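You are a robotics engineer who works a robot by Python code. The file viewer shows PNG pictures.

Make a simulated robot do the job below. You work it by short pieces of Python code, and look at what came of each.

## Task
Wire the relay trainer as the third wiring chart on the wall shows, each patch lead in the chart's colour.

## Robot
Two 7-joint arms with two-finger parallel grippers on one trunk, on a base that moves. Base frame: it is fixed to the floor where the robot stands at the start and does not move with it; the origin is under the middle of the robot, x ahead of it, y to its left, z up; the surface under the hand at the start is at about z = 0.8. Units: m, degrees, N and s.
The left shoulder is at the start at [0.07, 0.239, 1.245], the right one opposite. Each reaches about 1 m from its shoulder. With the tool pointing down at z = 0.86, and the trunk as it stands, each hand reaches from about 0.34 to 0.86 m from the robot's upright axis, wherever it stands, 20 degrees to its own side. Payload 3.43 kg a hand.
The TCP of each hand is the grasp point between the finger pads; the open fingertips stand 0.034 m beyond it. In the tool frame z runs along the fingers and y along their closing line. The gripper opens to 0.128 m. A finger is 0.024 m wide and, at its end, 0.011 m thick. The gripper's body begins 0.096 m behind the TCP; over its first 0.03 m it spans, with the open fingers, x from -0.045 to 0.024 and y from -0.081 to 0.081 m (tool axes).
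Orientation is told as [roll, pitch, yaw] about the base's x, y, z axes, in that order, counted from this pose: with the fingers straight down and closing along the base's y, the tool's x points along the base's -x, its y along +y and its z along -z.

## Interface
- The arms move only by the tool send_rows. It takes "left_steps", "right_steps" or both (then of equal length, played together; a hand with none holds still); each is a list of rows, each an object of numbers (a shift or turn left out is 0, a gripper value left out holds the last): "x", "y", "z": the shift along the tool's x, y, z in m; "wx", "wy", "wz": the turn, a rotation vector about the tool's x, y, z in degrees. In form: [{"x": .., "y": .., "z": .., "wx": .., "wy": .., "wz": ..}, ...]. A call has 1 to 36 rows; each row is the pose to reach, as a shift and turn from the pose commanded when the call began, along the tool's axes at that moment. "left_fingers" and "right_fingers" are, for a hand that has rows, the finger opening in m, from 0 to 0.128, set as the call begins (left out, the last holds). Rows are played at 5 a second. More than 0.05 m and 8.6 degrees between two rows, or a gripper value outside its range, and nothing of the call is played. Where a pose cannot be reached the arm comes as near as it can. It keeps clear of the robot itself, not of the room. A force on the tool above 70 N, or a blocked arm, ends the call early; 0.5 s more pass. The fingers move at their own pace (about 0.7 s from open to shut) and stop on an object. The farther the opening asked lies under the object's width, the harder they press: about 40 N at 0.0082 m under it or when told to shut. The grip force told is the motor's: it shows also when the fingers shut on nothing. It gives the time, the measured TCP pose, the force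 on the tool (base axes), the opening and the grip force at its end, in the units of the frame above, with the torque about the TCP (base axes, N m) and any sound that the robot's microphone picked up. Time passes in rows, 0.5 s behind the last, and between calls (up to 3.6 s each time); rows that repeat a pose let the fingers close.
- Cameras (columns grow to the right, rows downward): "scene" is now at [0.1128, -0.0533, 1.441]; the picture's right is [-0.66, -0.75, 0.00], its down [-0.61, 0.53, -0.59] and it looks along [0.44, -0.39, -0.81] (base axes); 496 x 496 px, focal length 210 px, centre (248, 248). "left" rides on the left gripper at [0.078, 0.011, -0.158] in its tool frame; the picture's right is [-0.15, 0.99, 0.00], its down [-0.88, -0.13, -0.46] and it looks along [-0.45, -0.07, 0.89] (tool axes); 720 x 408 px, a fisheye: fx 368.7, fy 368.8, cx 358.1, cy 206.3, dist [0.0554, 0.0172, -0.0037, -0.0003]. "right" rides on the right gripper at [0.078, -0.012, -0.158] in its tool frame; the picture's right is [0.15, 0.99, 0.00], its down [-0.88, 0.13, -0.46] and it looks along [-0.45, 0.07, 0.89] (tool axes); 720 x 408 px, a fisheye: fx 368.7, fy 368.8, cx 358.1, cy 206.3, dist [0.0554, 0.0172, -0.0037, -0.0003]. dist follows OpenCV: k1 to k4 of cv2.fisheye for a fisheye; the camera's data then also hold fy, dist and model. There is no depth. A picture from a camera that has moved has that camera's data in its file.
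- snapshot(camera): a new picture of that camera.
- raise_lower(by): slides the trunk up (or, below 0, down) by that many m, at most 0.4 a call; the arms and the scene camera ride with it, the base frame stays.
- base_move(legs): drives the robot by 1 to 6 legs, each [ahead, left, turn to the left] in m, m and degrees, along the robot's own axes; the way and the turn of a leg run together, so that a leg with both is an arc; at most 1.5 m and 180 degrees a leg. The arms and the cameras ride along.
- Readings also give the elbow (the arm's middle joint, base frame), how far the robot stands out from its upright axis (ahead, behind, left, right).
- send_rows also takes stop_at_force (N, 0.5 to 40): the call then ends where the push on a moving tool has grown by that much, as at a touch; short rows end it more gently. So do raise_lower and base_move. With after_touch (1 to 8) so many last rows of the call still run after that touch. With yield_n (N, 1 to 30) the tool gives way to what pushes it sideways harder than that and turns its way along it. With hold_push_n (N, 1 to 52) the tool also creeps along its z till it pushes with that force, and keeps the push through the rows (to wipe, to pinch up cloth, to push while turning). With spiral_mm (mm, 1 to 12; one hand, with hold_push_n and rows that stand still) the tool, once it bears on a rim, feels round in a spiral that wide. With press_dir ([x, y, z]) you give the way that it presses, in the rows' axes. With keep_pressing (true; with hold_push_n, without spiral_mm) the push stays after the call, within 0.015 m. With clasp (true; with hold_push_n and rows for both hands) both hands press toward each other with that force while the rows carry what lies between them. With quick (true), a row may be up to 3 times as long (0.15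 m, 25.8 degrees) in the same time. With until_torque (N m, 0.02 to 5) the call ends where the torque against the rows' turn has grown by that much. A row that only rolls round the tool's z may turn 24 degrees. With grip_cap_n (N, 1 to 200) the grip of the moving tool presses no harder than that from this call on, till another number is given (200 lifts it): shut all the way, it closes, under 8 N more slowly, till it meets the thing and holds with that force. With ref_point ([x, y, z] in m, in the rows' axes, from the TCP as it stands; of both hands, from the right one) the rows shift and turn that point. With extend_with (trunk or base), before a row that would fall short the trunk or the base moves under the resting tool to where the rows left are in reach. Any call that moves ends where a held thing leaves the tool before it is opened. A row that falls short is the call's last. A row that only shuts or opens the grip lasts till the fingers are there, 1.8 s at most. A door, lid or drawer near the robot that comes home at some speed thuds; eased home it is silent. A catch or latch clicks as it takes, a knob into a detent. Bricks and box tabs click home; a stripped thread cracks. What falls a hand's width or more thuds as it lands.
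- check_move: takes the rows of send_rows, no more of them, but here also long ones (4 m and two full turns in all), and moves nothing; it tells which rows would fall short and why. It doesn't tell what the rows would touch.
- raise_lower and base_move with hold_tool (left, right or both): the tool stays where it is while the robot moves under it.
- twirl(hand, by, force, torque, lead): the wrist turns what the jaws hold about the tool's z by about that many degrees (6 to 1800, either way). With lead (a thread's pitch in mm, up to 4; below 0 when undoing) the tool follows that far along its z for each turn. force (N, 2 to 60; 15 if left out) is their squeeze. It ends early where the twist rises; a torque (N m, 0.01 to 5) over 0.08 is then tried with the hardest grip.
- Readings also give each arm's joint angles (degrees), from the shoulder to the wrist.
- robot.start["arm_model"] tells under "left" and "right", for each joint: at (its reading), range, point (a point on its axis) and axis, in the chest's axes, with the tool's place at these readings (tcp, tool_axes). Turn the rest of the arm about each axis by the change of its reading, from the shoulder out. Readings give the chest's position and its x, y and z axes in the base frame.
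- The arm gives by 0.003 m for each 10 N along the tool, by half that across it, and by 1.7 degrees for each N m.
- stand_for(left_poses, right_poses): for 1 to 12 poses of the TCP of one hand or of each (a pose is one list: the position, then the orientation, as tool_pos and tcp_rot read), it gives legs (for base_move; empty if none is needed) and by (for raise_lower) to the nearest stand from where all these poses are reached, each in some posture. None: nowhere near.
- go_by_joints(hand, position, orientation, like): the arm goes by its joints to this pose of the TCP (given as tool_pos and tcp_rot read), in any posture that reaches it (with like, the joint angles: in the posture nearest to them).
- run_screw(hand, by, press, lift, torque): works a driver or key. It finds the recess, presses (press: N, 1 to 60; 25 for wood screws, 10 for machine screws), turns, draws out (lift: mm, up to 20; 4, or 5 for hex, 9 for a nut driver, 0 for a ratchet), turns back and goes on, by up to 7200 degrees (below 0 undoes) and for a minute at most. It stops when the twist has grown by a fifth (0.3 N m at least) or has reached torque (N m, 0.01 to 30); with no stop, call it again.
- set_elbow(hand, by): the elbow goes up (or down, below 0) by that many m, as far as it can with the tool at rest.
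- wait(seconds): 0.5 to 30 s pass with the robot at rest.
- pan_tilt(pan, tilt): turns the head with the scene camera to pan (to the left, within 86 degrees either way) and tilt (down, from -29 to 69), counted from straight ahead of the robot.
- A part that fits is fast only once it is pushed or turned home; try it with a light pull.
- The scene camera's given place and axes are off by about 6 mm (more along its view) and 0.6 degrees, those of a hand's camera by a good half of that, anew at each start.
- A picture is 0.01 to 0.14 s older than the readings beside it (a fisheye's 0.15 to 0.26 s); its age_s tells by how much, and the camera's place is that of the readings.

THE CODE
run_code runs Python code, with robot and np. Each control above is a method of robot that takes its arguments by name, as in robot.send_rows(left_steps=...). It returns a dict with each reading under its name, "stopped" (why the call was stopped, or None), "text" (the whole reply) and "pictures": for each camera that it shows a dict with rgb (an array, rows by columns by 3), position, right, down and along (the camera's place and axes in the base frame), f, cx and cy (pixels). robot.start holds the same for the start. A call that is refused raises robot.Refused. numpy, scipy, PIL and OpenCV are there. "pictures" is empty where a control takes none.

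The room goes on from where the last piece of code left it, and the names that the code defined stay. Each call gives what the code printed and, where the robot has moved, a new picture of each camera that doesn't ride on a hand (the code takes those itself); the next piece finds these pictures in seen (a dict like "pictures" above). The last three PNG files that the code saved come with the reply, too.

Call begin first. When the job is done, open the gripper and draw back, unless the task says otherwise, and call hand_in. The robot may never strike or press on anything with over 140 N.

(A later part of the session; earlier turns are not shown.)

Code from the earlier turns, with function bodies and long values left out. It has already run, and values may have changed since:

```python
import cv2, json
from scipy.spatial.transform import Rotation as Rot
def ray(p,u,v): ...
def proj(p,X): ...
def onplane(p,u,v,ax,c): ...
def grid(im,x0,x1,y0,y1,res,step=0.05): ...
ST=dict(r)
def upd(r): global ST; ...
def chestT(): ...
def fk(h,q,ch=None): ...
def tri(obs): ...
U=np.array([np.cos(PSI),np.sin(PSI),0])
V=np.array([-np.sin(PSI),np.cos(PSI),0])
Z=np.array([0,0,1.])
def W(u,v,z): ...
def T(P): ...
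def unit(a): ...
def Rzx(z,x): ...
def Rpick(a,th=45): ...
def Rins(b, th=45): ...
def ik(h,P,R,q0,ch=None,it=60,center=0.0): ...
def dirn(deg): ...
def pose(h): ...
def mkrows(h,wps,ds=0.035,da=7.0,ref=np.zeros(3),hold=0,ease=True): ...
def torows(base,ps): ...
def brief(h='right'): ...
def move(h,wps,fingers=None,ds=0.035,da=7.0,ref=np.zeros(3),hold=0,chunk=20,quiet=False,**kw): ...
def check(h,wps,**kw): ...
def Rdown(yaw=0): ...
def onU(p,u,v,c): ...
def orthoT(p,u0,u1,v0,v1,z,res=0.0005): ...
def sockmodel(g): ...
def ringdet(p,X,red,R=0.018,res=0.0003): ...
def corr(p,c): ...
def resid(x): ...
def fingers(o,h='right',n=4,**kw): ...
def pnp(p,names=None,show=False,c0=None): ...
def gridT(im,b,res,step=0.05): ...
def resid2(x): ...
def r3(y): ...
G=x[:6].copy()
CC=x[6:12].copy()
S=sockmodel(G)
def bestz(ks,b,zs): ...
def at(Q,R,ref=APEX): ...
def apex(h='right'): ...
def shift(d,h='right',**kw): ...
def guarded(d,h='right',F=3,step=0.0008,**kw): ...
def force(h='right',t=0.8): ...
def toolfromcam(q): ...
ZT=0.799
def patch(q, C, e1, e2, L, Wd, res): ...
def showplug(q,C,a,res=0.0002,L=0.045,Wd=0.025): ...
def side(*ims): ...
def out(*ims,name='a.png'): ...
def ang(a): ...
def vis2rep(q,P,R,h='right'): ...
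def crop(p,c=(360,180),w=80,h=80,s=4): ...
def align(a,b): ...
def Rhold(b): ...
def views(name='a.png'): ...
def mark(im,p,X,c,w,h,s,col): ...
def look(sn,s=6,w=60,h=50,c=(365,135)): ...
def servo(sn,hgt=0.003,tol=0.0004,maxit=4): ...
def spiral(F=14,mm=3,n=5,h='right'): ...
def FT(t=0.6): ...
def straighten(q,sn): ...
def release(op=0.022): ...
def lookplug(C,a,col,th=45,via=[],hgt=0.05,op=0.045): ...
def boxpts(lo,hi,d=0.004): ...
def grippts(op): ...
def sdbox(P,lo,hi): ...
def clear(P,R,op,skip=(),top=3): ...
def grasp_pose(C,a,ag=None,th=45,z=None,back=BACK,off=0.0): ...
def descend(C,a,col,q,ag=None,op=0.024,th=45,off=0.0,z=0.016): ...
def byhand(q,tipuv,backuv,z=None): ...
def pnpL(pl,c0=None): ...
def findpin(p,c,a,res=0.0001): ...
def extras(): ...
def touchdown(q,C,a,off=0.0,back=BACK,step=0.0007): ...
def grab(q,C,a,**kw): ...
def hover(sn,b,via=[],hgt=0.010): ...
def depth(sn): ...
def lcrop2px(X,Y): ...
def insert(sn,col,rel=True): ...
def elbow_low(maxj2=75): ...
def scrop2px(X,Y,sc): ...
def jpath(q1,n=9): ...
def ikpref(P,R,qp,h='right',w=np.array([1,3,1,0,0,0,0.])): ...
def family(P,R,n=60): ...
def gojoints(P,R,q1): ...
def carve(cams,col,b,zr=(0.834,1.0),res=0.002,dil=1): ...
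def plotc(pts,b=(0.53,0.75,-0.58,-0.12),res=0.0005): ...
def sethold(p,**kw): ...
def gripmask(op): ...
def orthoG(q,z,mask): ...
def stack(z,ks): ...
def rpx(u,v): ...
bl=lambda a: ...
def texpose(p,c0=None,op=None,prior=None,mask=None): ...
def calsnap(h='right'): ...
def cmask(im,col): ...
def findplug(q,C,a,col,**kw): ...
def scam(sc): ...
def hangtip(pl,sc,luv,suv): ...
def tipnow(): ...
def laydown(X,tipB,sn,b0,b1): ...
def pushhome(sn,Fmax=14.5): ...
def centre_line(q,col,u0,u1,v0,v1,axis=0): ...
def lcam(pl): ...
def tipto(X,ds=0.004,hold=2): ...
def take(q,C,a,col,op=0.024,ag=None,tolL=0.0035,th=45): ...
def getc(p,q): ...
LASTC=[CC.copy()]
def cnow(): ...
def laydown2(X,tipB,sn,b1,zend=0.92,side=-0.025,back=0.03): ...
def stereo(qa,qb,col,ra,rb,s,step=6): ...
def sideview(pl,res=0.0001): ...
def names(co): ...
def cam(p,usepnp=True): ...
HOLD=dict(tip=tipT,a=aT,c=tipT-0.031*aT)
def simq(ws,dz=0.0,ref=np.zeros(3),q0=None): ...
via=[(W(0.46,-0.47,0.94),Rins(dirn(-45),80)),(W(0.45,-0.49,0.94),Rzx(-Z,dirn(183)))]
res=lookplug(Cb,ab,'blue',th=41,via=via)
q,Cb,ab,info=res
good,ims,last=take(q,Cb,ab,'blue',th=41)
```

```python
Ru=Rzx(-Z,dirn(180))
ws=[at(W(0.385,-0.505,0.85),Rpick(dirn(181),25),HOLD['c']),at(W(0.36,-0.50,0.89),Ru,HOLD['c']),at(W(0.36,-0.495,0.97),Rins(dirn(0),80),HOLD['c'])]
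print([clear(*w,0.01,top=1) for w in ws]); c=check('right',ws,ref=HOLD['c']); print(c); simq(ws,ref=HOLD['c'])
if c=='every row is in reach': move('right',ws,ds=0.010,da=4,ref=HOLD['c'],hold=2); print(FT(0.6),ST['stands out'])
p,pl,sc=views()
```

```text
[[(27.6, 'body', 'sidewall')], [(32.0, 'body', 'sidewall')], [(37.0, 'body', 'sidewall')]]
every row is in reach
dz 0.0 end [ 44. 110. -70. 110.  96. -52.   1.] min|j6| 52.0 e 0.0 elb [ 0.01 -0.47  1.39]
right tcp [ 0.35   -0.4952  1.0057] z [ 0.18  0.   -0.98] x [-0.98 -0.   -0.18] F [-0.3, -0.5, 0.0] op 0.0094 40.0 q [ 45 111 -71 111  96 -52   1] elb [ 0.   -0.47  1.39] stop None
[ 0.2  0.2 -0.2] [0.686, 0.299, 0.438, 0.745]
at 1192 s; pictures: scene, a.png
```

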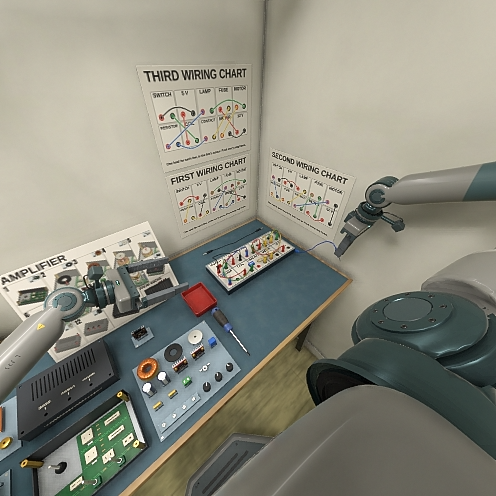

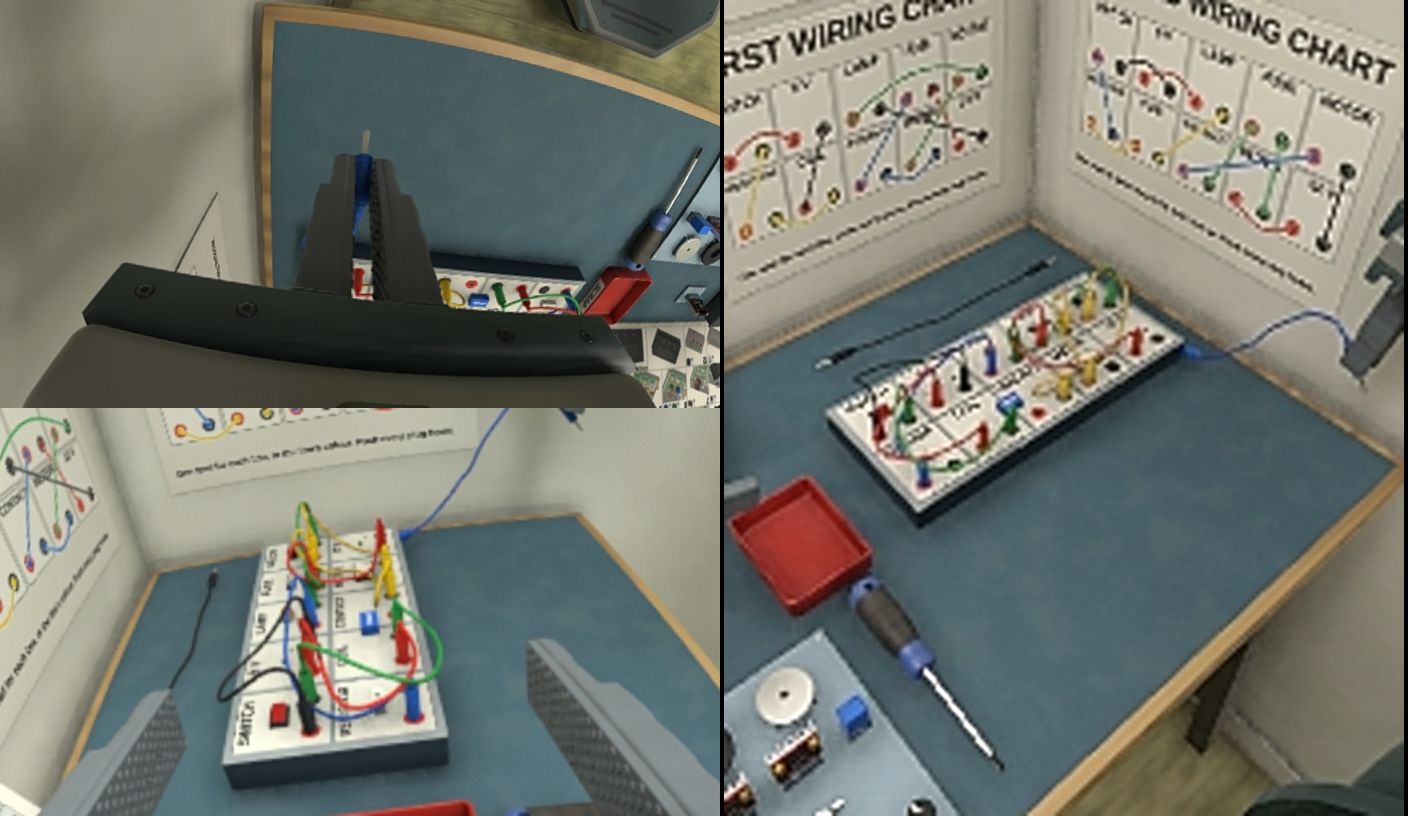

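```python
ws=[at(W(0.36,-0.49,1.04),Rins(dirn(3),78),HOLD['c']),at(W(0.38,-0.47,1.09),Rins(dirn(6),75),HOLD['c']),at(W(0.39,-0.43,1.125),Rins(dirn(10),72),HOLD['c'])]
w2=[at(W(0.36,-0.28,1.11),Rins(dirn(20),72),HOLD['c'])]
c=check('right',ws+w2,ref=HOLD['c']); print(c); simq(ws+w2,ref=HOLD['c'])
move('right',ws,ds=0.008,da=4,ref=HOLD['c'],hold=2); print(FT(0.6),ST['stands out'])
p,pl,sc=views()
```

```text
every row is in reach
dz 0.0 end [ 50. 115. -49. 141.  99. -62.  12.] min|j6| 54.0 e 0.0 elb [-0.03 -0.45  1.42]
right tcp [ 0.374  -0.4301  1.1592] z [ 0.3   0.05 -0.95] x [-0.94 -0.17 -0.31] F [-0.4, 0.2, -0.2] op 0.0094 40.6 q [ 50 118 -53 119 106 -64  -4] elb [-0.04 -0.45  1.43] stop None
[-0.1  0.2 -0.1] [0.685, 0.299, 0.438, 0.714]
at 1200 s; pictures: scene, a.png
```

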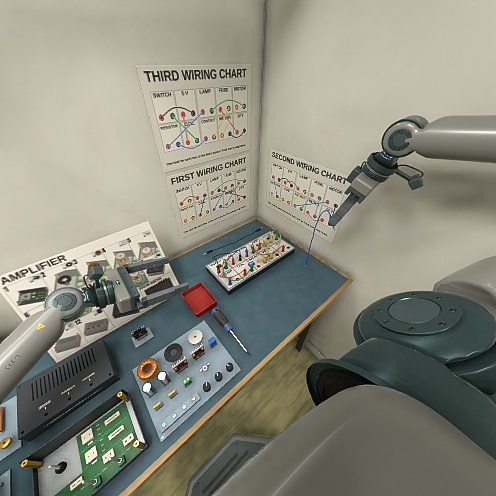

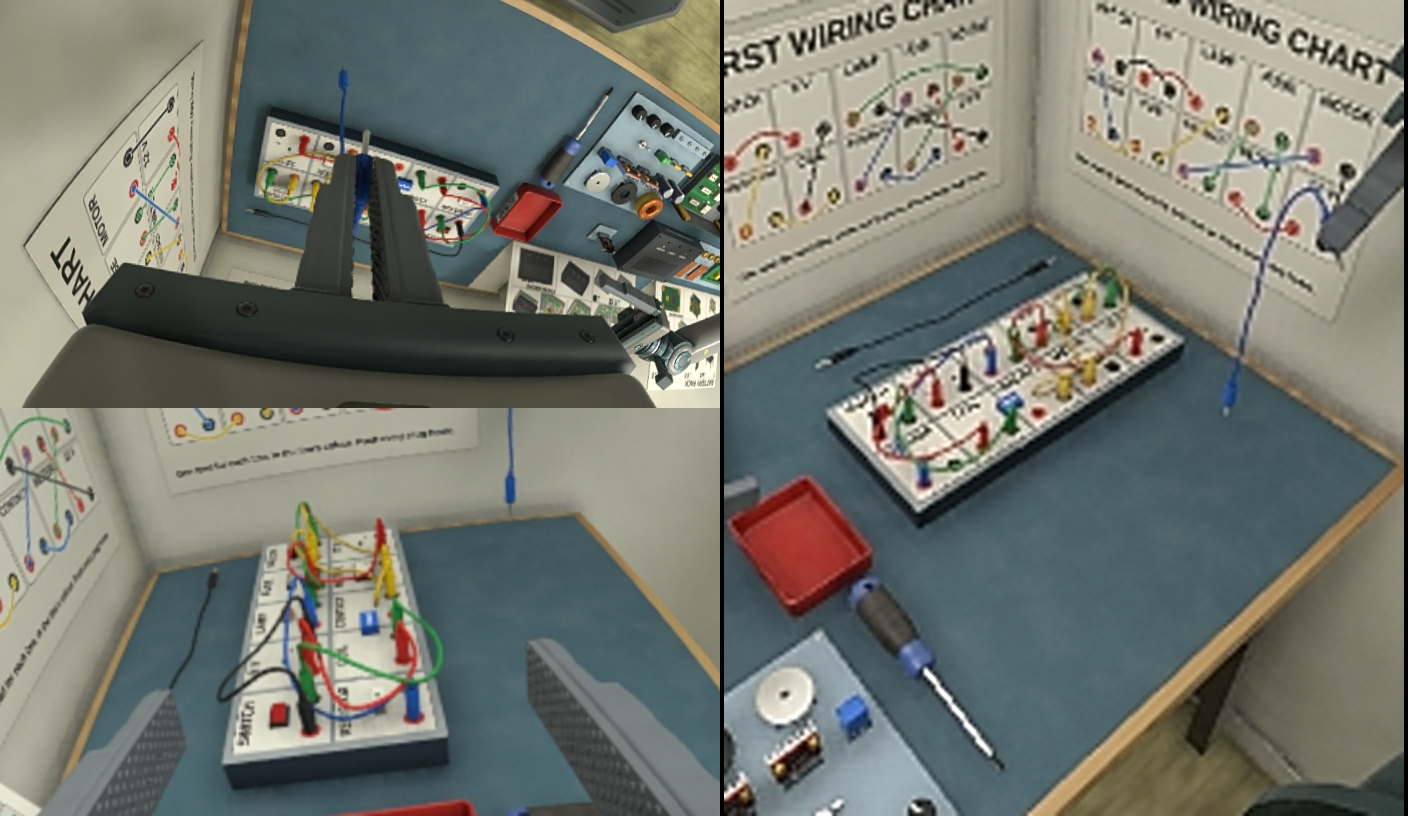

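```python
X=hangtip(pl,sc,(511,516),(1226,416)); print(T(X-cnow()))
off=X-cnow(); Ra=pose('right')[1]
Ry=Rot.from_rotvec(np.radians(15)*Z).as_matrix(); Ra2=Ry@Ra; off2=Ry@off
tipB=W(0.385,-0.31,ZT); A=tipB-off2; d=unit(np.r_[(S['B1']-tipB)[:2],0]); print(T(A),ang(d))
w1=[at(A+0.06*Z-0.05*V,Ra2,HOLD['c']),at(A+0.025*Z,Ra2,HOLD['c'])]
Rh=Rhold(dirn(22))
w2=[at(A+0.006*Z,Ra2,HOLD['c']),at(A-0.003*Z+0.005*d,Ra2,HOLD['c']),at(A-0.028*Z+0.05*d,Ra2,HOLD['c']),at(W(0.47,-0.285,0.985),Rins(dirn(25),58),HOLD['c']),at(W(0.535,-0.25,0.945),Rh,HOLD['c'])]
w3=[at(S['B1']+0.07*Z,Rh,HOLD['tip']),at(S['B1']-0.016*Z,Rh,HOLD['tip']),at(S['B1']+0.06*Z-0.07*dirn(22),Rh,HOLD['tip'])]
print(check('right',w1+w2+w3,ref=HOLD['c'])); simq(w1+w2[:2],ref=HOLD['c']); simq(w1+w2,ref=HOLD['c']); simq(w1+w2+w3[:2],ref=HOLD['c']); simq(w1+w2+w3[:2],-0.08,ref=HOLD['c'])
print(clear(*w3[1],0.022,skip=('trainer',),top=4))
```

```text
hanging tip [ 0.438  -0.4471  0.8615] [array([0.7, 0.7]), array([-0. , -0.4])]
[ 0.049  -0.0196 -0.2635]
[ 0.3326 -0.3038  1.0625] 27.662758585868943
every row is in reach
dz 0.0 end [ 51. 118. -63. 140.  95. -53.   1.] min|j6| 53.0 e 0.0 elb [-0.05 -0.45  1.42]
dz 0.0 end [ 50.  93. -85. 126.  27. -19.  52.] min|j6| 19.0 e 0.0 elb [ 0.1  -0.48  1.29]
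dz 0.0 end [ 41.  76. -81. 115.  10. -22.  65.] min|j6| 19.0 e 0.0 elb [ 0.17 -0.46  1.2 ]
dz -0.08 end [ 44.  82. -74. 123.  29. -27.  50.] min|j6| 24.0 e 0.0 elb [ 0.15 -0.47  1.16]
[(7.1, 'finger', 'B2'), (11.6, 'finger', 'B0'), (22.7, 'finger', 'resistor'), (38.9, 'finger', 'B3')]
at 1201 s; pictures: scene
```

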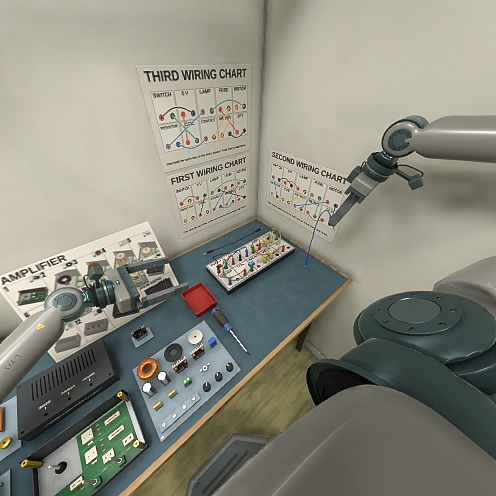

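```python
Rh=Rhold(dirn(15))
w2=[at(A+0.006*Z,Ra2,HOLD['c']),at(A-0.003*Z+0.005*d,Ra2,HOLD['c']),at(A-0.028*Z+0.05*d,Ra2,HOLD['c']),at(W(0.455,-0.255,0.985),Rins(dirn(22),60),HOLD['c']),at(W(0.52,-0.225,0.95),Rh,HOLD['c'])]
c=check('right',w1+w2,ref=HOLD['c']); print(c); simq(w1+w2,ref=HOLD['c'])
if c=='every row is in reach':
    move('right',w1,ds=0.012,da=3,ref=HOLD['c'],hold=8); force(t=1.5)
    move('right',w2,ds=0.010,da=3,ref=HOLD['c'],hold=3)
p,pl,sc=views(); qa,n=cam(p); print(n)
```

```text
every row is in reach
dz 0.0 end [ 48.  91. -84. 134.  11. -32.  72.] min|j6| 32.0 e 0.0 elb [ 0.1  -0.48  1.29]
right tcp [ 0.3199 -0.3125  1.1214] z [ 0.28  0.12 -0.95] x [-0.86 -0.4  -0.31] F [0.5, -0.1, -0.1] op 0.0094 39.8 q [ 53 121 -59 140 101 -57  -3] elb [-0.06 -0.43  1.43] stop None
right tcp [ 0.489  -0.2312  0.9713] z [ 0.72  0.2  -0.66] x [-0.64 -0.17 -0.75] F [-0.5, 0.0, 0.2] op 0.0094 40.1 q [ 46  92 -83 135  10 -32  72] elb [ 0.1  -0.48  1.29] stop None
29
at 1215 s; pictures: scene, a.png
```

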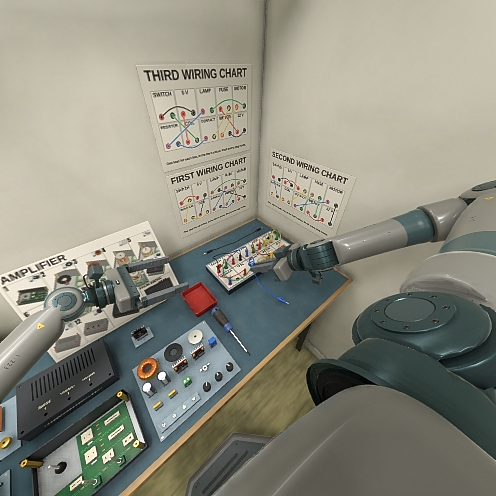

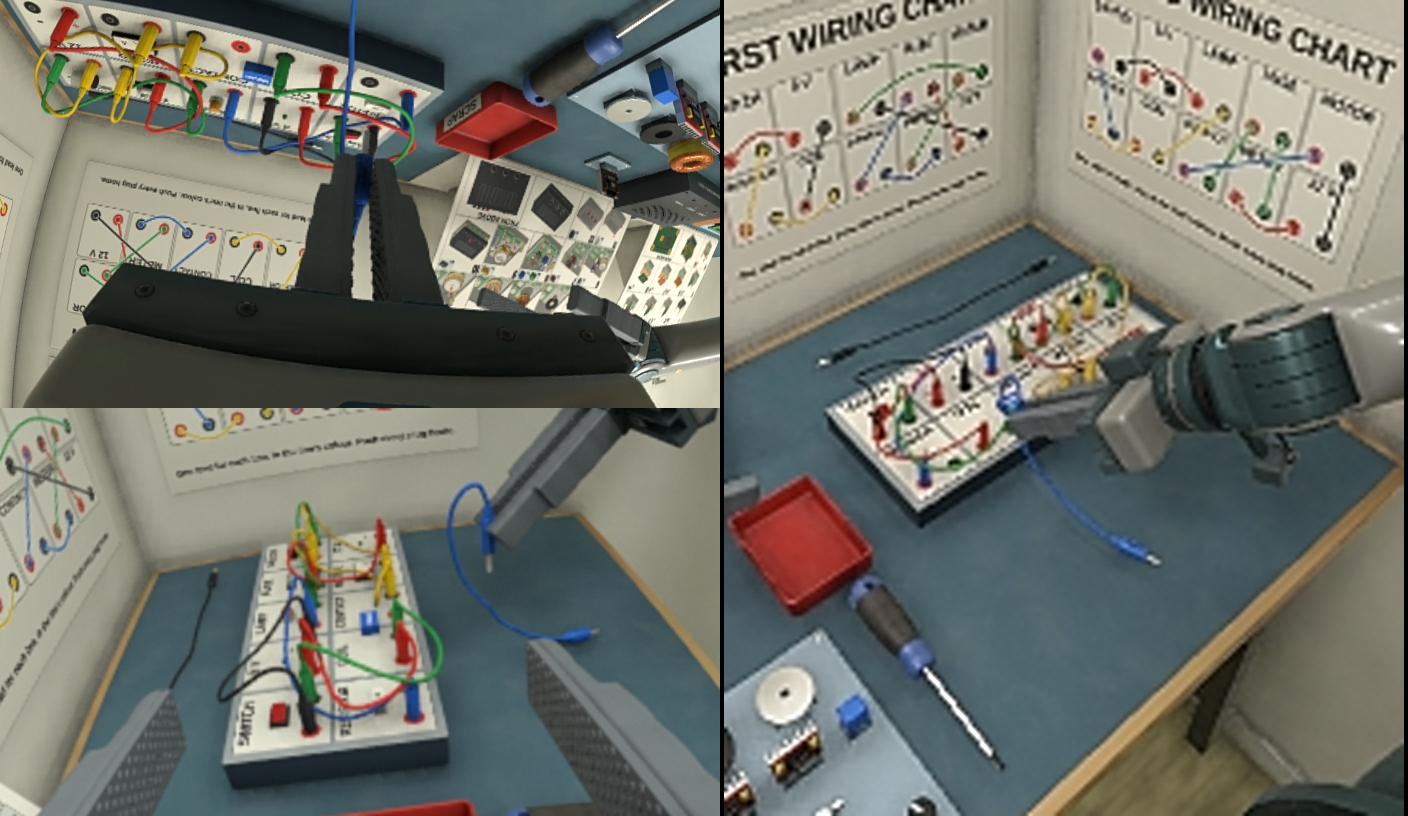

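```python
ql,nl,el=lcam(pl); print(nl,el)
def colscore(q,col):
    x=cv2.GaussianBlur(q['rgb'].astype(np.float32),(0,0),0.7); r,g,b=x[...,0],x[...,1],x[...,2]
    return {'red':(r-np.maximum(g,b))/(r+g+b+30),'green':(g-np.maximum(r,b))/(r+g+b+30),'blue':(b-np.maximum(r,g))/(r+g+b+30),'yellow':(np.minimum(r,g)-b)/(r+g+b+30)}[col]
def stereo2(qa,qb,col,pts,s,rng_=(0.15,0.36)):
    sb=colscore(qb,col); sa=colscore(qa,col)
    for (u,v) in pts:
        w=np.clip(sa[v-4:v+5,u]-0.05,0,None); vv=(np.arange(v-4,v+5)*w).sum()/max(w.sum(),1e-6)
        X=qa['position']+np.linspace(*rng_,600)[:,None]*ray(qa,u,vv); X=X[X[:,2]>G[2]]
        uv=proj(qb,X).astype(np.float32); sc_=cv2.remap(sb,uv[:,0][None],uv[:,1][None],cv2.INTER_LINEAR)[0]
        pk=[i for i in range(3,len(sc_)-3) if sc_[i]>0.07 and sc_[i]==sc_[max(i-12,0):i+13].max()]
        print(col,u,round(vv,1),[(T(X[i]-s)*1e3).round(0).tolist() for i in pk])
stereo2(qa,ql,'green',[(300,90),(320,91),(335,92),(360,96),(375,99),(390,105)],S['B1'])
stereo2(qa,ql,'red',[(336,105),(358,108),(372,111),(385,115),(398,120)],S['B1'])
out(crop(p,(350,110),90,60,4),crop(pl,(370,160),70,60,4))
```

```text
7 0.3481429016861367
green 300 90.3 [[-10.0, -59.0, 33.0], [4.0, -57.0, 25.0]]
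green 320 89.9 [[-18.0, -45.0, 33.0]]
green 335 91.0 [[-22.0, -34.0, 33.0], [26.0, -23.0, 3.0]]
green 360 94.8 [[-27.0, -15.0, 33.0], [11.0, -3.0, 9.0]]
green 375 98.9 [[-27.0, -2.0, 33.0], [4.0, 9.0, 13.0]]
green 390 104.2 [[-25.0, 12.0, 32.0], [-6.0, 19.0, 20.0]]
red 336 107.8 [[-0.0, -26.0, 35.0]]
red 358 111.9 [[1.0, -6.0, 32.0]]
red 372 0.0 []
red 385 0.0 []
red 398 0.0 []
at 1215 s; pictures: a.png
```

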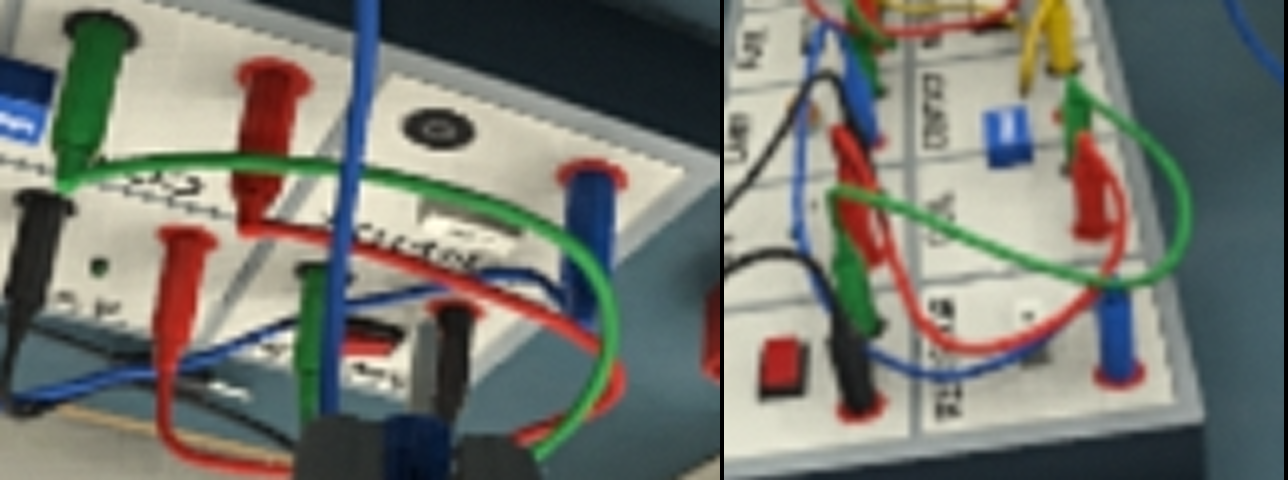

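```python
s=S['B1']; Rh=Rhold(dirn(10))
ws=[at(s+0.075*Z-0.025*U+0.012*V,Rh,HOLD['tip']),at(s+0.045*Z-0.011*U+0.004*V,Rh,HOLD['tip'])]
print(check('right',ws+[at(s-0.016*Z,Rh,HOLD['tip'])],ref=HOLD['c']))
move('right',ws,ds=0.006,da=3,ref=HOLD['c'],hold=3)
q,tip,ax,im=look('B1'); pl=calsnap('left'); out(crop(q,(360,110),90,80,4),crop(pl,(380,150),70,80,4))
```

```text
every row is in reach
right tcp [ 0.5465 -0.2061  0.9312] z [ 0.74  0.13 -0.66] x [-0.65 -0.11 -0.75] F [0.3, -0.3, 0.6] op 0.0094 40.1 q [ 47  79 -83 129   8 -42  77] elb [ 0.17 -0.47  1.23] stop None
n 26 tip-socket mm [-13.5   2.2  42.9] axis [-0.004  0.    -1.   ]
at 1219 s; pictures: scene, a.png
```

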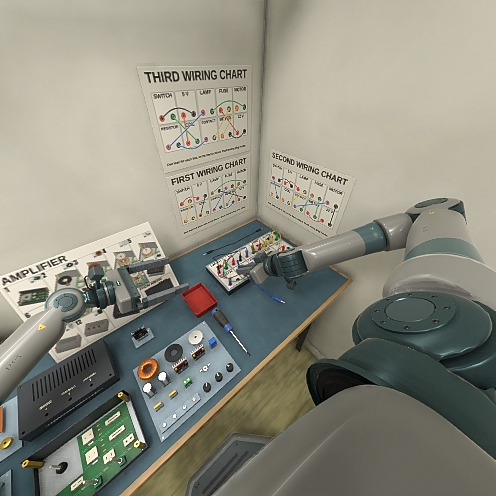

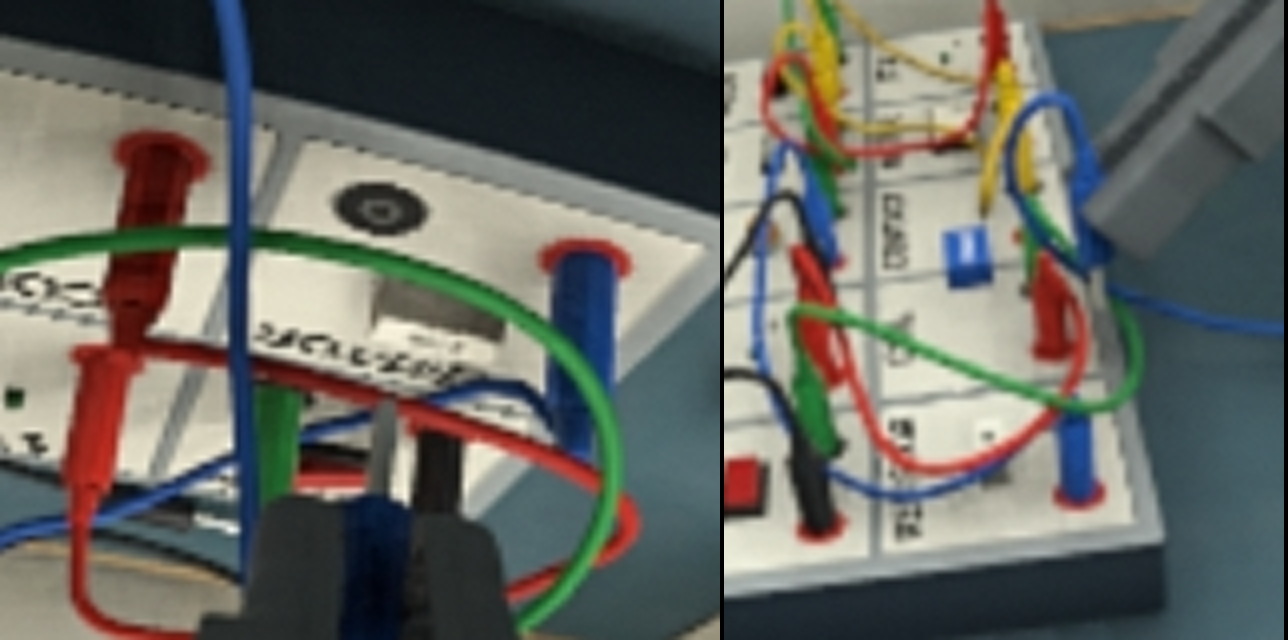

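```python
tipto(s+0.006*Z-0.012*U,ds=0.004); q,tip,ax,im=look('B1'); i1=crop(q,(360,110),90,80,4); print(FT(0.5))
tipto(s+0.004*Z,ds=0.003); q,tip,ax,im=servo('B1',0.003,tol=0.0005); pl=calsnap('left'); print(FT(0.5))
out(i1,crop(q,(360,110),90,80,4)); out(im,crop(pl,(380,150),70,80,4),name='b.png')
```

```text
n 16 tip-socket mm [-11.9   0.4   7.4] axis [-0.002  0.001 -1.   ]
[-0.3  0.2  0.1]
n 14 tip-socket mm [-3.1 -2.   2.6] axis [-0.005  0.001 -1.   ]
n 0 tip-socket mm [2.5 1.4 4.7] axis [ 0.001  0.001 -1.   ]
n 16 tip-socket mm [-1.9 -0.9  0.8] axis [-0.007  0.001 -1.   ]
n 14 tip-socket mm [-0.1 -0.6  2.5] axis [-0.004 -0.    -1.   ]
[-0.1 -0.2  0.3]
at 1228 s; pictures: scene, a.png, b.png
```

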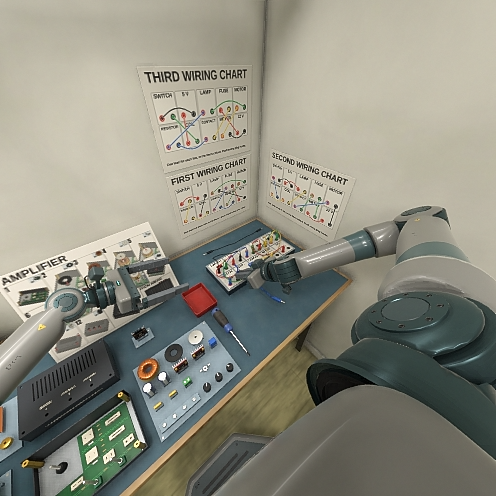

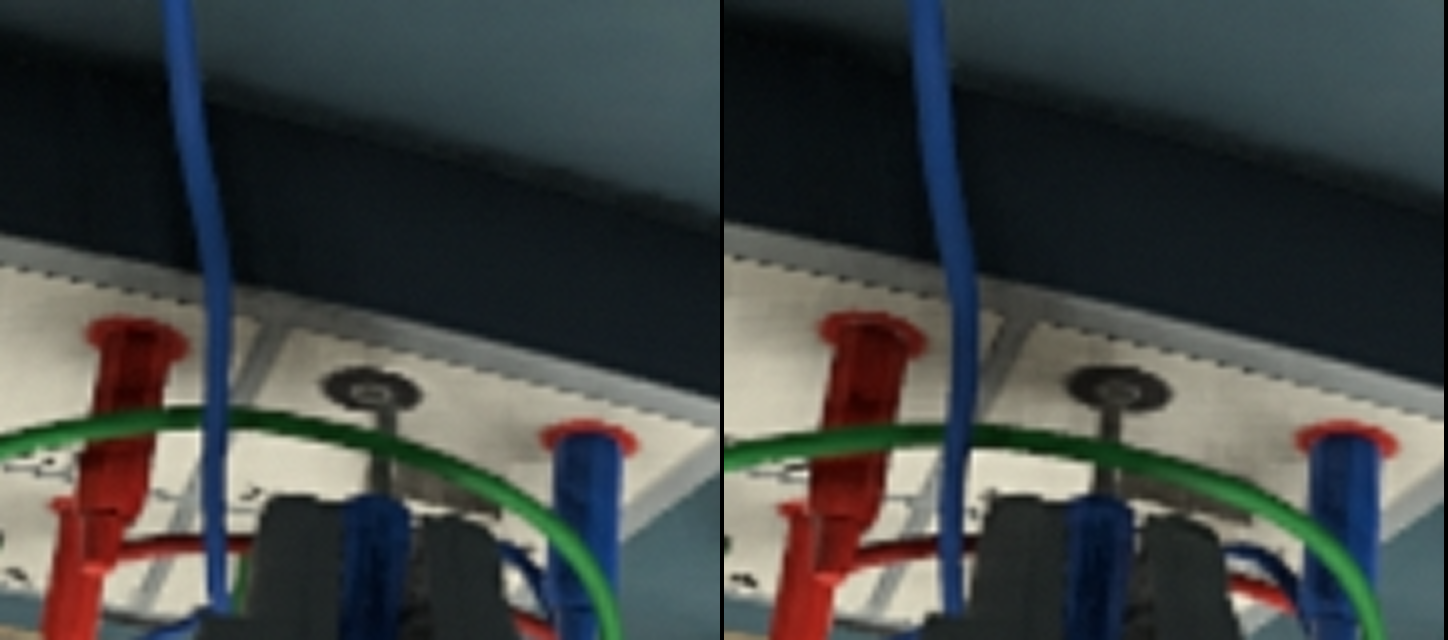

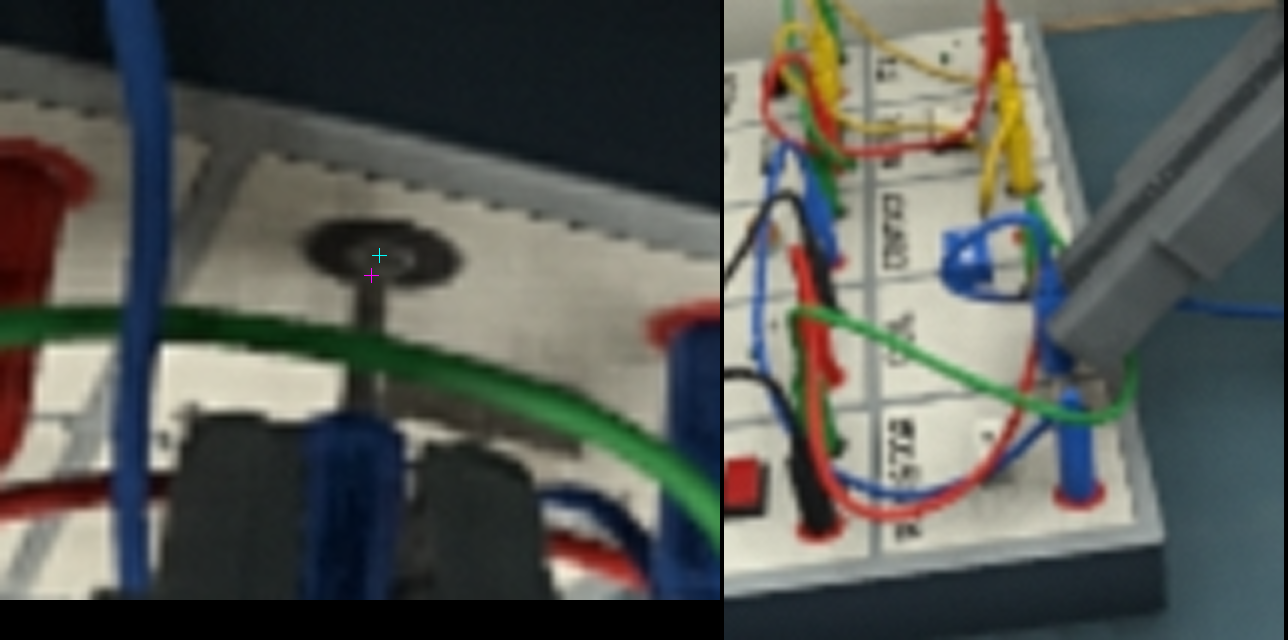

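```python
LASTPOS=[np.zeros(3)]
def cam(p,usepnp=True):
    best=None
    for c0 in (LASTC[0],CC,CC+np.r_[0,-0.002,0,0,0,0],CC+np.r_[0,0.002,0,0,0,0]):
        q,n,e=texpose(p,c0=c0)
        if ((e<0.35 and n>=8) or (e<0.45 and n>=12)) and (best is None or n>best[1]): best=(q,n)
        if n==0 and e==9 and c0 is CC and best is None and -p['along'][2]>0.7: break
        if best and best[1]>=20: break
    if best: LASTC[0]=getc(p,best[0]); LASTPOS[0]=np.array(p['position']); return best
    if np.linalg.norm(np.array(p['position'])-LASTPOS[0])<0.03: return corr(p,LASTC[0]),-1
    return corr(p,CC),0
q,tip,ax,im0=servo('B1',0.003,tol=0.0007)
ok,im=insert('B1','blue',rel=False); print(ok); pl=calsnap('left'); out(im,crop(pl,(380,150),70,80,4))
```

```text
n 15 tip-socket mm [ 0.3 -0.2  2.6] axis [-0.004 -0.    -1.   ]
  guarded: [] moved [ 0.0011  0.0018 -0.0089] F [-1.6, 0.3, 2.6]
  entry [-0.5  0.2 -7.2] n 14
  push: -10.4/5N -11.8/10N -12.2/11N -14.3/11N -15.8/10N* -16.6/11N -16.7/13N -16.7/17N snap True lat [-0.3  0.2] [-4.  -0.5 17. ] n 12
  unloaded [-1.7 -0.1  4.9] [ -0.5   0.2 -16.6]
True
at 1243 s; pictures: scene, a.png
```

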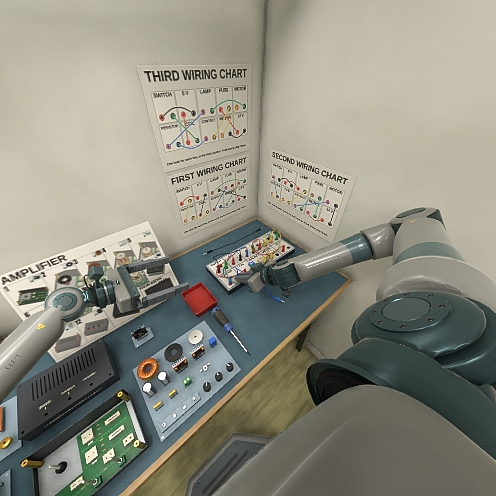

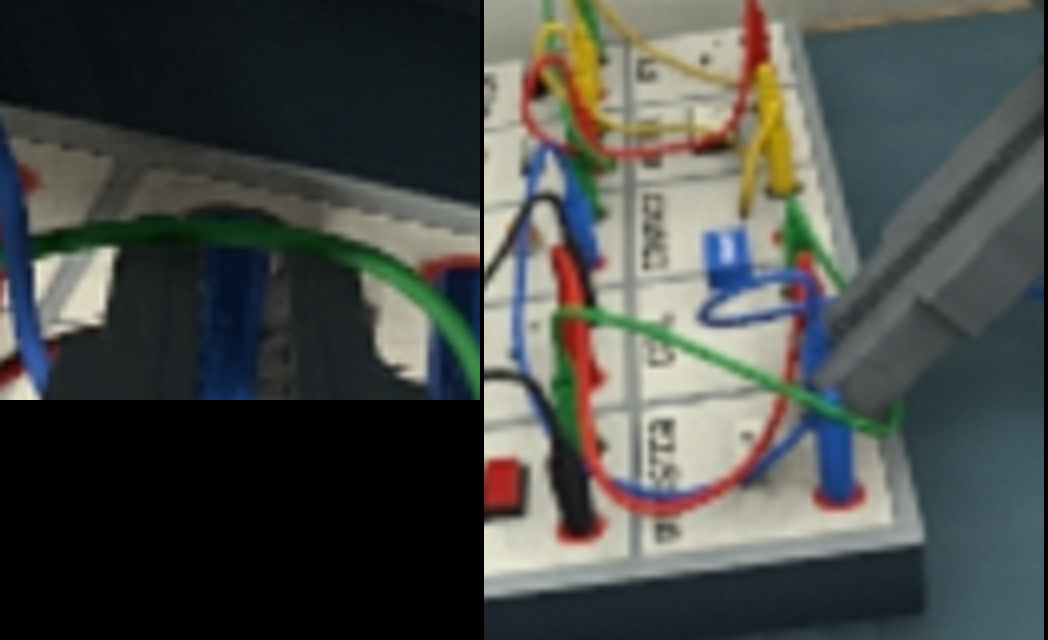

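```python
def release(op=0.020):
    fingers(op,n=4); P,R=pose('right'); b=unit(np.r_[R[:2,2],0])
    move('right',[(P-0.014*b+0.018*Z,R),(P-0.03*b+0.045*Z,R),(P-0.05*b+0.085*Z,R)],ds=0.010,hold=2,quiet=True)
release(); print(FT(0.5))
ws=[(W(0.50,-0.24,0.98),Rins(dirn(15),65)),(W(0.47,-0.27,0.96),Rzx(-Z,dirn(200)))]; c=check('right',ws); print(c)
if c=='every row is in reach': move('right',ws,ds=0.02,hold=3,fingers=0.05)
p,pl,sc=views()
```

```text
[ 0.2  0.  -0.2]
every row is in reach
right tcp [ 0.4697 -0.2706  0.96  ] z [ 0.    0.01 -1.  ] x [-0.94 -0.34 -0.01] F [-0.9, -0.3, -1.0] op 0.0494 0.0 q [ 68  78 -80 120  80 -81  22] elb [ 0.2  -0.47  1.26] stop None
at 1250 s; pictures: scene, a.png
```

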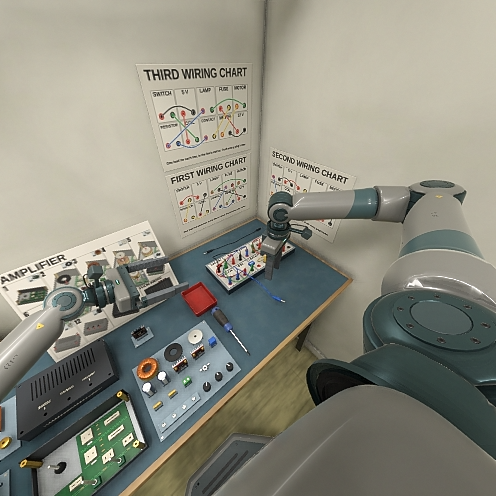

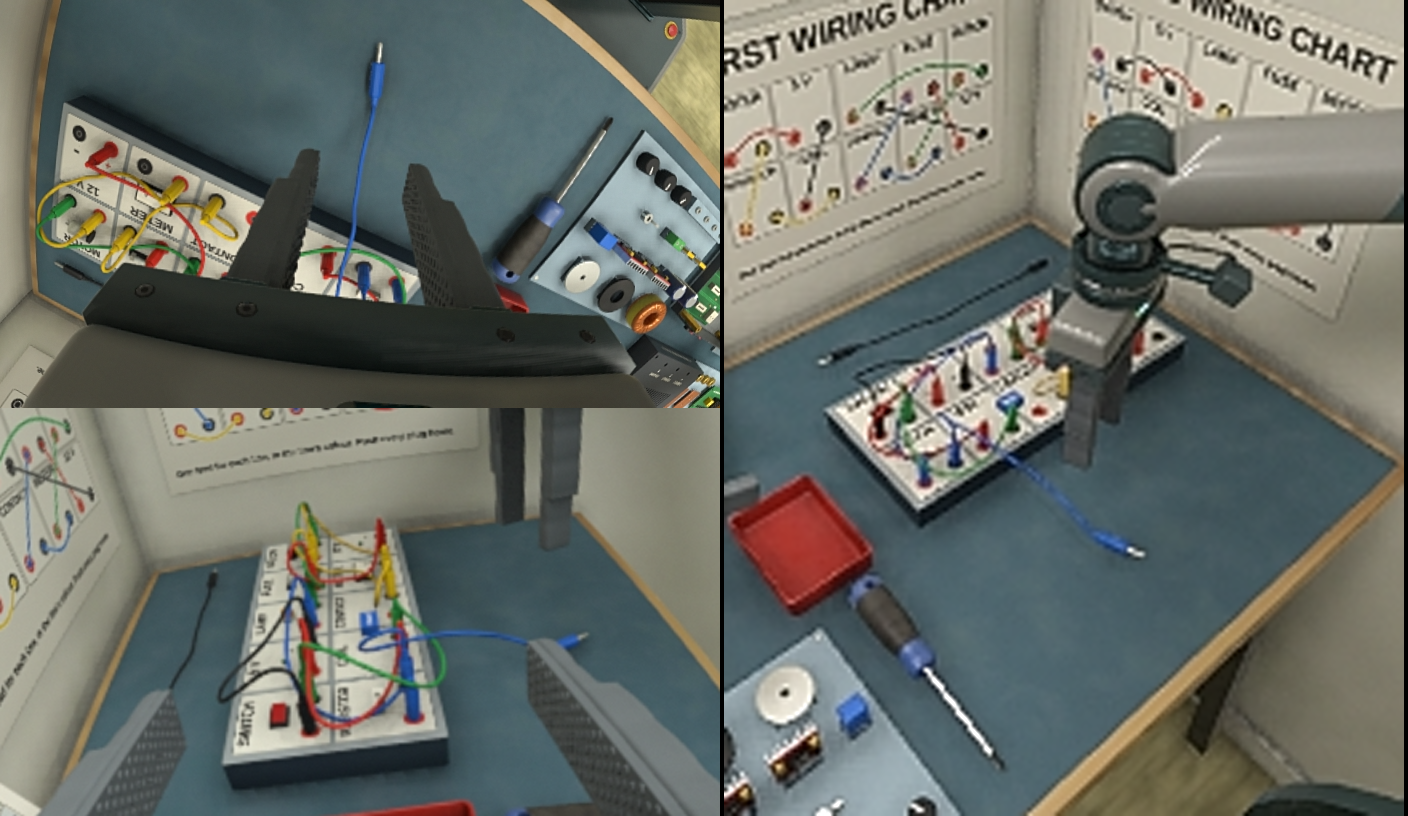

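```python
q,n=cam(p); Cb,ab=byhand(q,(379,42),(375,105)); Cb,ab,ib=findplug(q,Cb,ab,'blue'); print(n,T(Cb),ang(ab),ib)
print(clear(*grasp_pose(Cb,ab,th=43),0.024)); simq([at(Cb+0.09*Z-0.02*ab,Rpick(ab,43))],0.04)
r=upd(robot.raise_lower(by=0.04,hold_tool='both')); print(extras(),ST['chest position'])
res=lookplug(Cb,ab,'blue',th=43)
q,Cb,ab,info=res; out(q['rgb'],showplug(q,Cb,ab))
```

```text
len 0.0539
24 [ 0.4309 -0.2758  0.8035] -156.79201581201605 (np.float64(0.030210247005714005), np.float64(0.01185848644182917))
[(13.2, 'body', 'B3'), (24.3, 'body', 'B2'), (35.1, 'body', 'B1')]
dz 0.04 end [  67.   52.  -92.   89.   87. -111.   16.] min|j6| 81.0 e 0.0 elb [ 0.35 -0.37  1.22]
[] [0.0416, 0.1788, 1.3354]
right tcp [ 0.4628 -0.2617  0.8867] z [-0.63 -0.27 -0.73] x [-0.67 -0.28  0.68] F [0.3, -0.9, -0.1] op 0.0445 0.0 q [  71   50 -104   86   90 -102   16] elb [ 0.36 -0.36  1.23] stop None
look 0 [ 0.4311 -0.2745  0.8035] -156.8 [0.0304 0.0115] out 0.627
at 1254 s; pictures: scene, a.png
```

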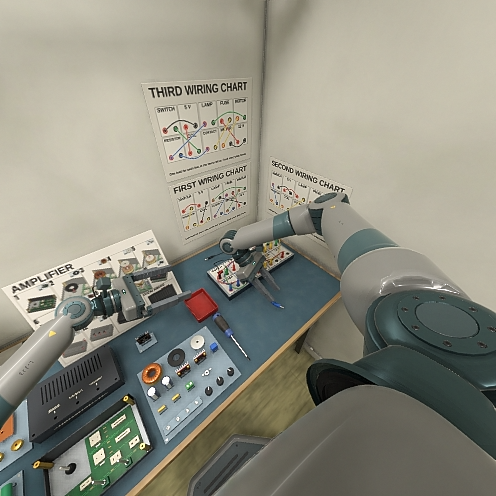

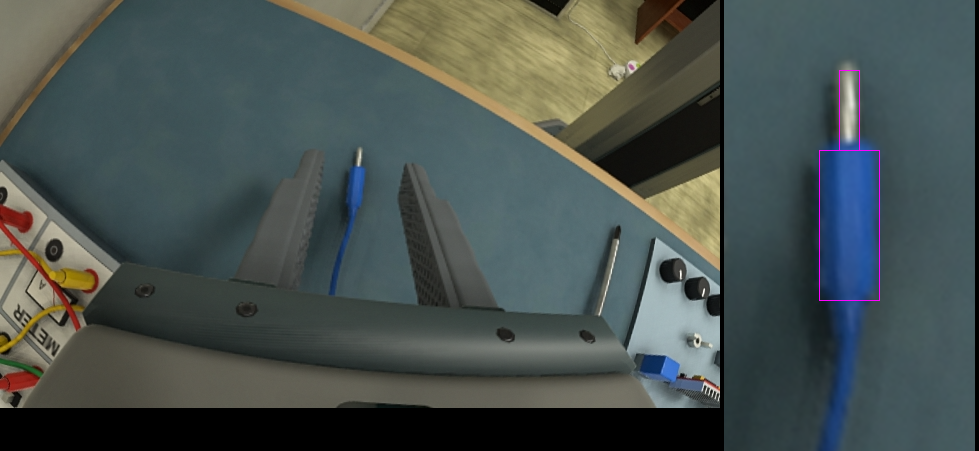

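```python
good,ims,last=take(q,Cb,ab,'blue',th=43); print(good); out(*ims); brief()
```

```text
relook 0 [ 0.4298 -0.2742  0.8035] -156.6 [0.0283 0.0104] apex-want mm [-0.2 -0.1  5.6]
  guarded: ["stopped in row 17 (right hand): the force on the tool changed by as much as was asked; the commanded pose now lies on the row's line, as far along as the tool got"] moved [ 0.0008 -0.0001 -0.0095] F [-0.9, -0.8, 1.8]
  touch: n 0 apex vis [ 0.4349 -0.2726  0.7995] rep [ 0.4367 -0.2729  0.8   ]
  hold: pin 17.8..32.5 y 0.3 c [-0.0041  0.      0.0374] a [ 0.7337 -0.      0.6794] op 0.0101
True
right tcp [ 0.4493 -0.2667  0.8533] z [-0.62 -0.27 -0.73] x [-0.67 -0.29  0.68] F [0.5, -0.7, -1.2] op 0.0101 39.8 q [  67   50 -104   85   88  -99   15] elb [ 0.36 -0.36  1.21] stop None
at 1263 s; pictures: scene, a.png
```

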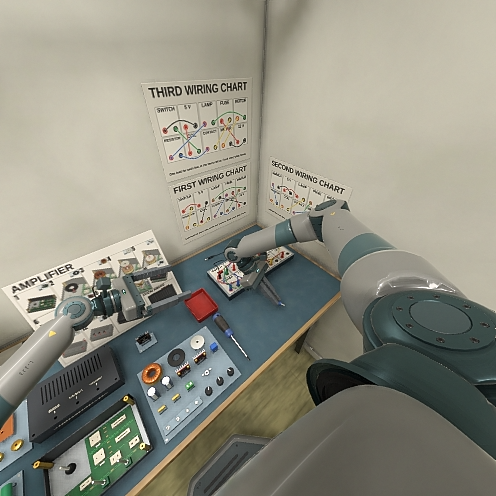

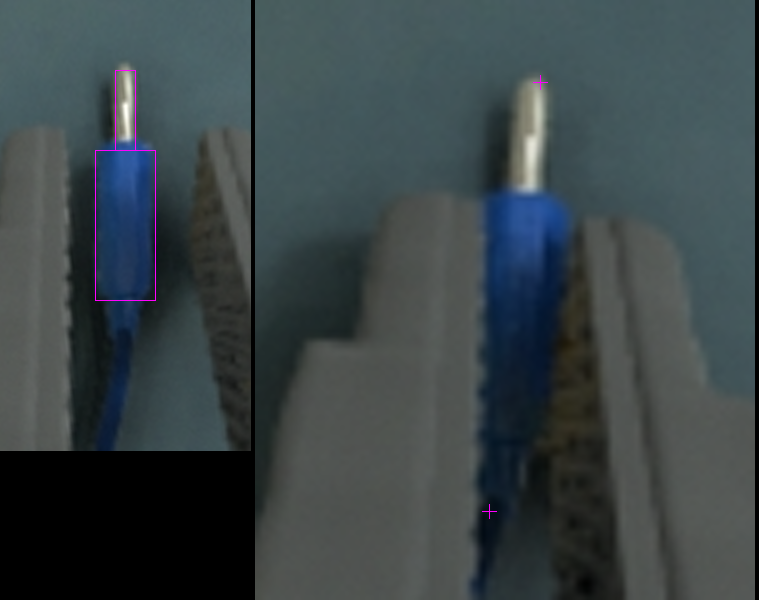

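```python
ws=[at(W(0.46,-0.275,0.865),pose('right')[1],HOLD['c']),at(W(0.49,-0.29,0.905),Rzx(-Z,dirn(192)),HOLD['c']),at(W(0.51,-0.305,0.92),Rins(dirn(8),72),HOLD['c'])]
c=check('right',ws,ref=HOLD['c']); print(c)
move('right',ws,ds=0.012,da=5,ref=HOLD['c'],hold=2)
r=upd(robot.raise_lower(by=-0.12,hold_tool='both')); print(extras(),ST['chest position'])
s=S['B4']; Rh=Rhold(dirn(2)); ws=[at(s+0.055*Z-0.04*U-0.005*V,Rh,HOLD['tip'])]; e_=[at(s-0.016*Z,Rh,HOLD['tip'])]
c=check('right',ws+e_,ref=HOLD['c']); print(c,clear(*e_[0],0.02,skip=('trainer',))); simq(ws+e_,ref=HOLD['c'])
if c=='every row is in reach': move('right',ws,ds=0.008,da=4,ref=HOLD['c'],hold=2)
p,pl,sc=views()
```

```text
every row is in reach
right tcp [ 0.4944 -0.3065  0.9543] z [ 0.3   0.04 -0.95] x [-0.94 -0.14 -0.31] F [0.0, 0.2, -0.4] op 0.0101 39.7 q [ 66  84 -92 119  64 -54  34] elb [ 0.15 -0.48  1.31] stop None
[] [0.0421, 0.178, 1.2168]
every row is in reach [(10.9, 'finger', 'B5'), (11.1, 'finger', 'B3'), (14.2, 'finger', 'relay')]
dz 0.0 end [  72.   87. -104.  120.   19.  -33.   73.] min|j6| 33.0 e 0.0 elb [ 0.13 -0.48  1.19]
right tcp [ 0.5183 -0.3238  0.9388] z [ 0.73  0.02 -0.68] x [-0.68 -0.02 -0.73] F [-0.2, -0.1, -0.1] op 0.01 39.9 q [ 74  97 -97 130  34 -37  60] elb [ 0.06 -0.49  1.22] stop None
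at 1272 s; pictures: scene, a.png
```

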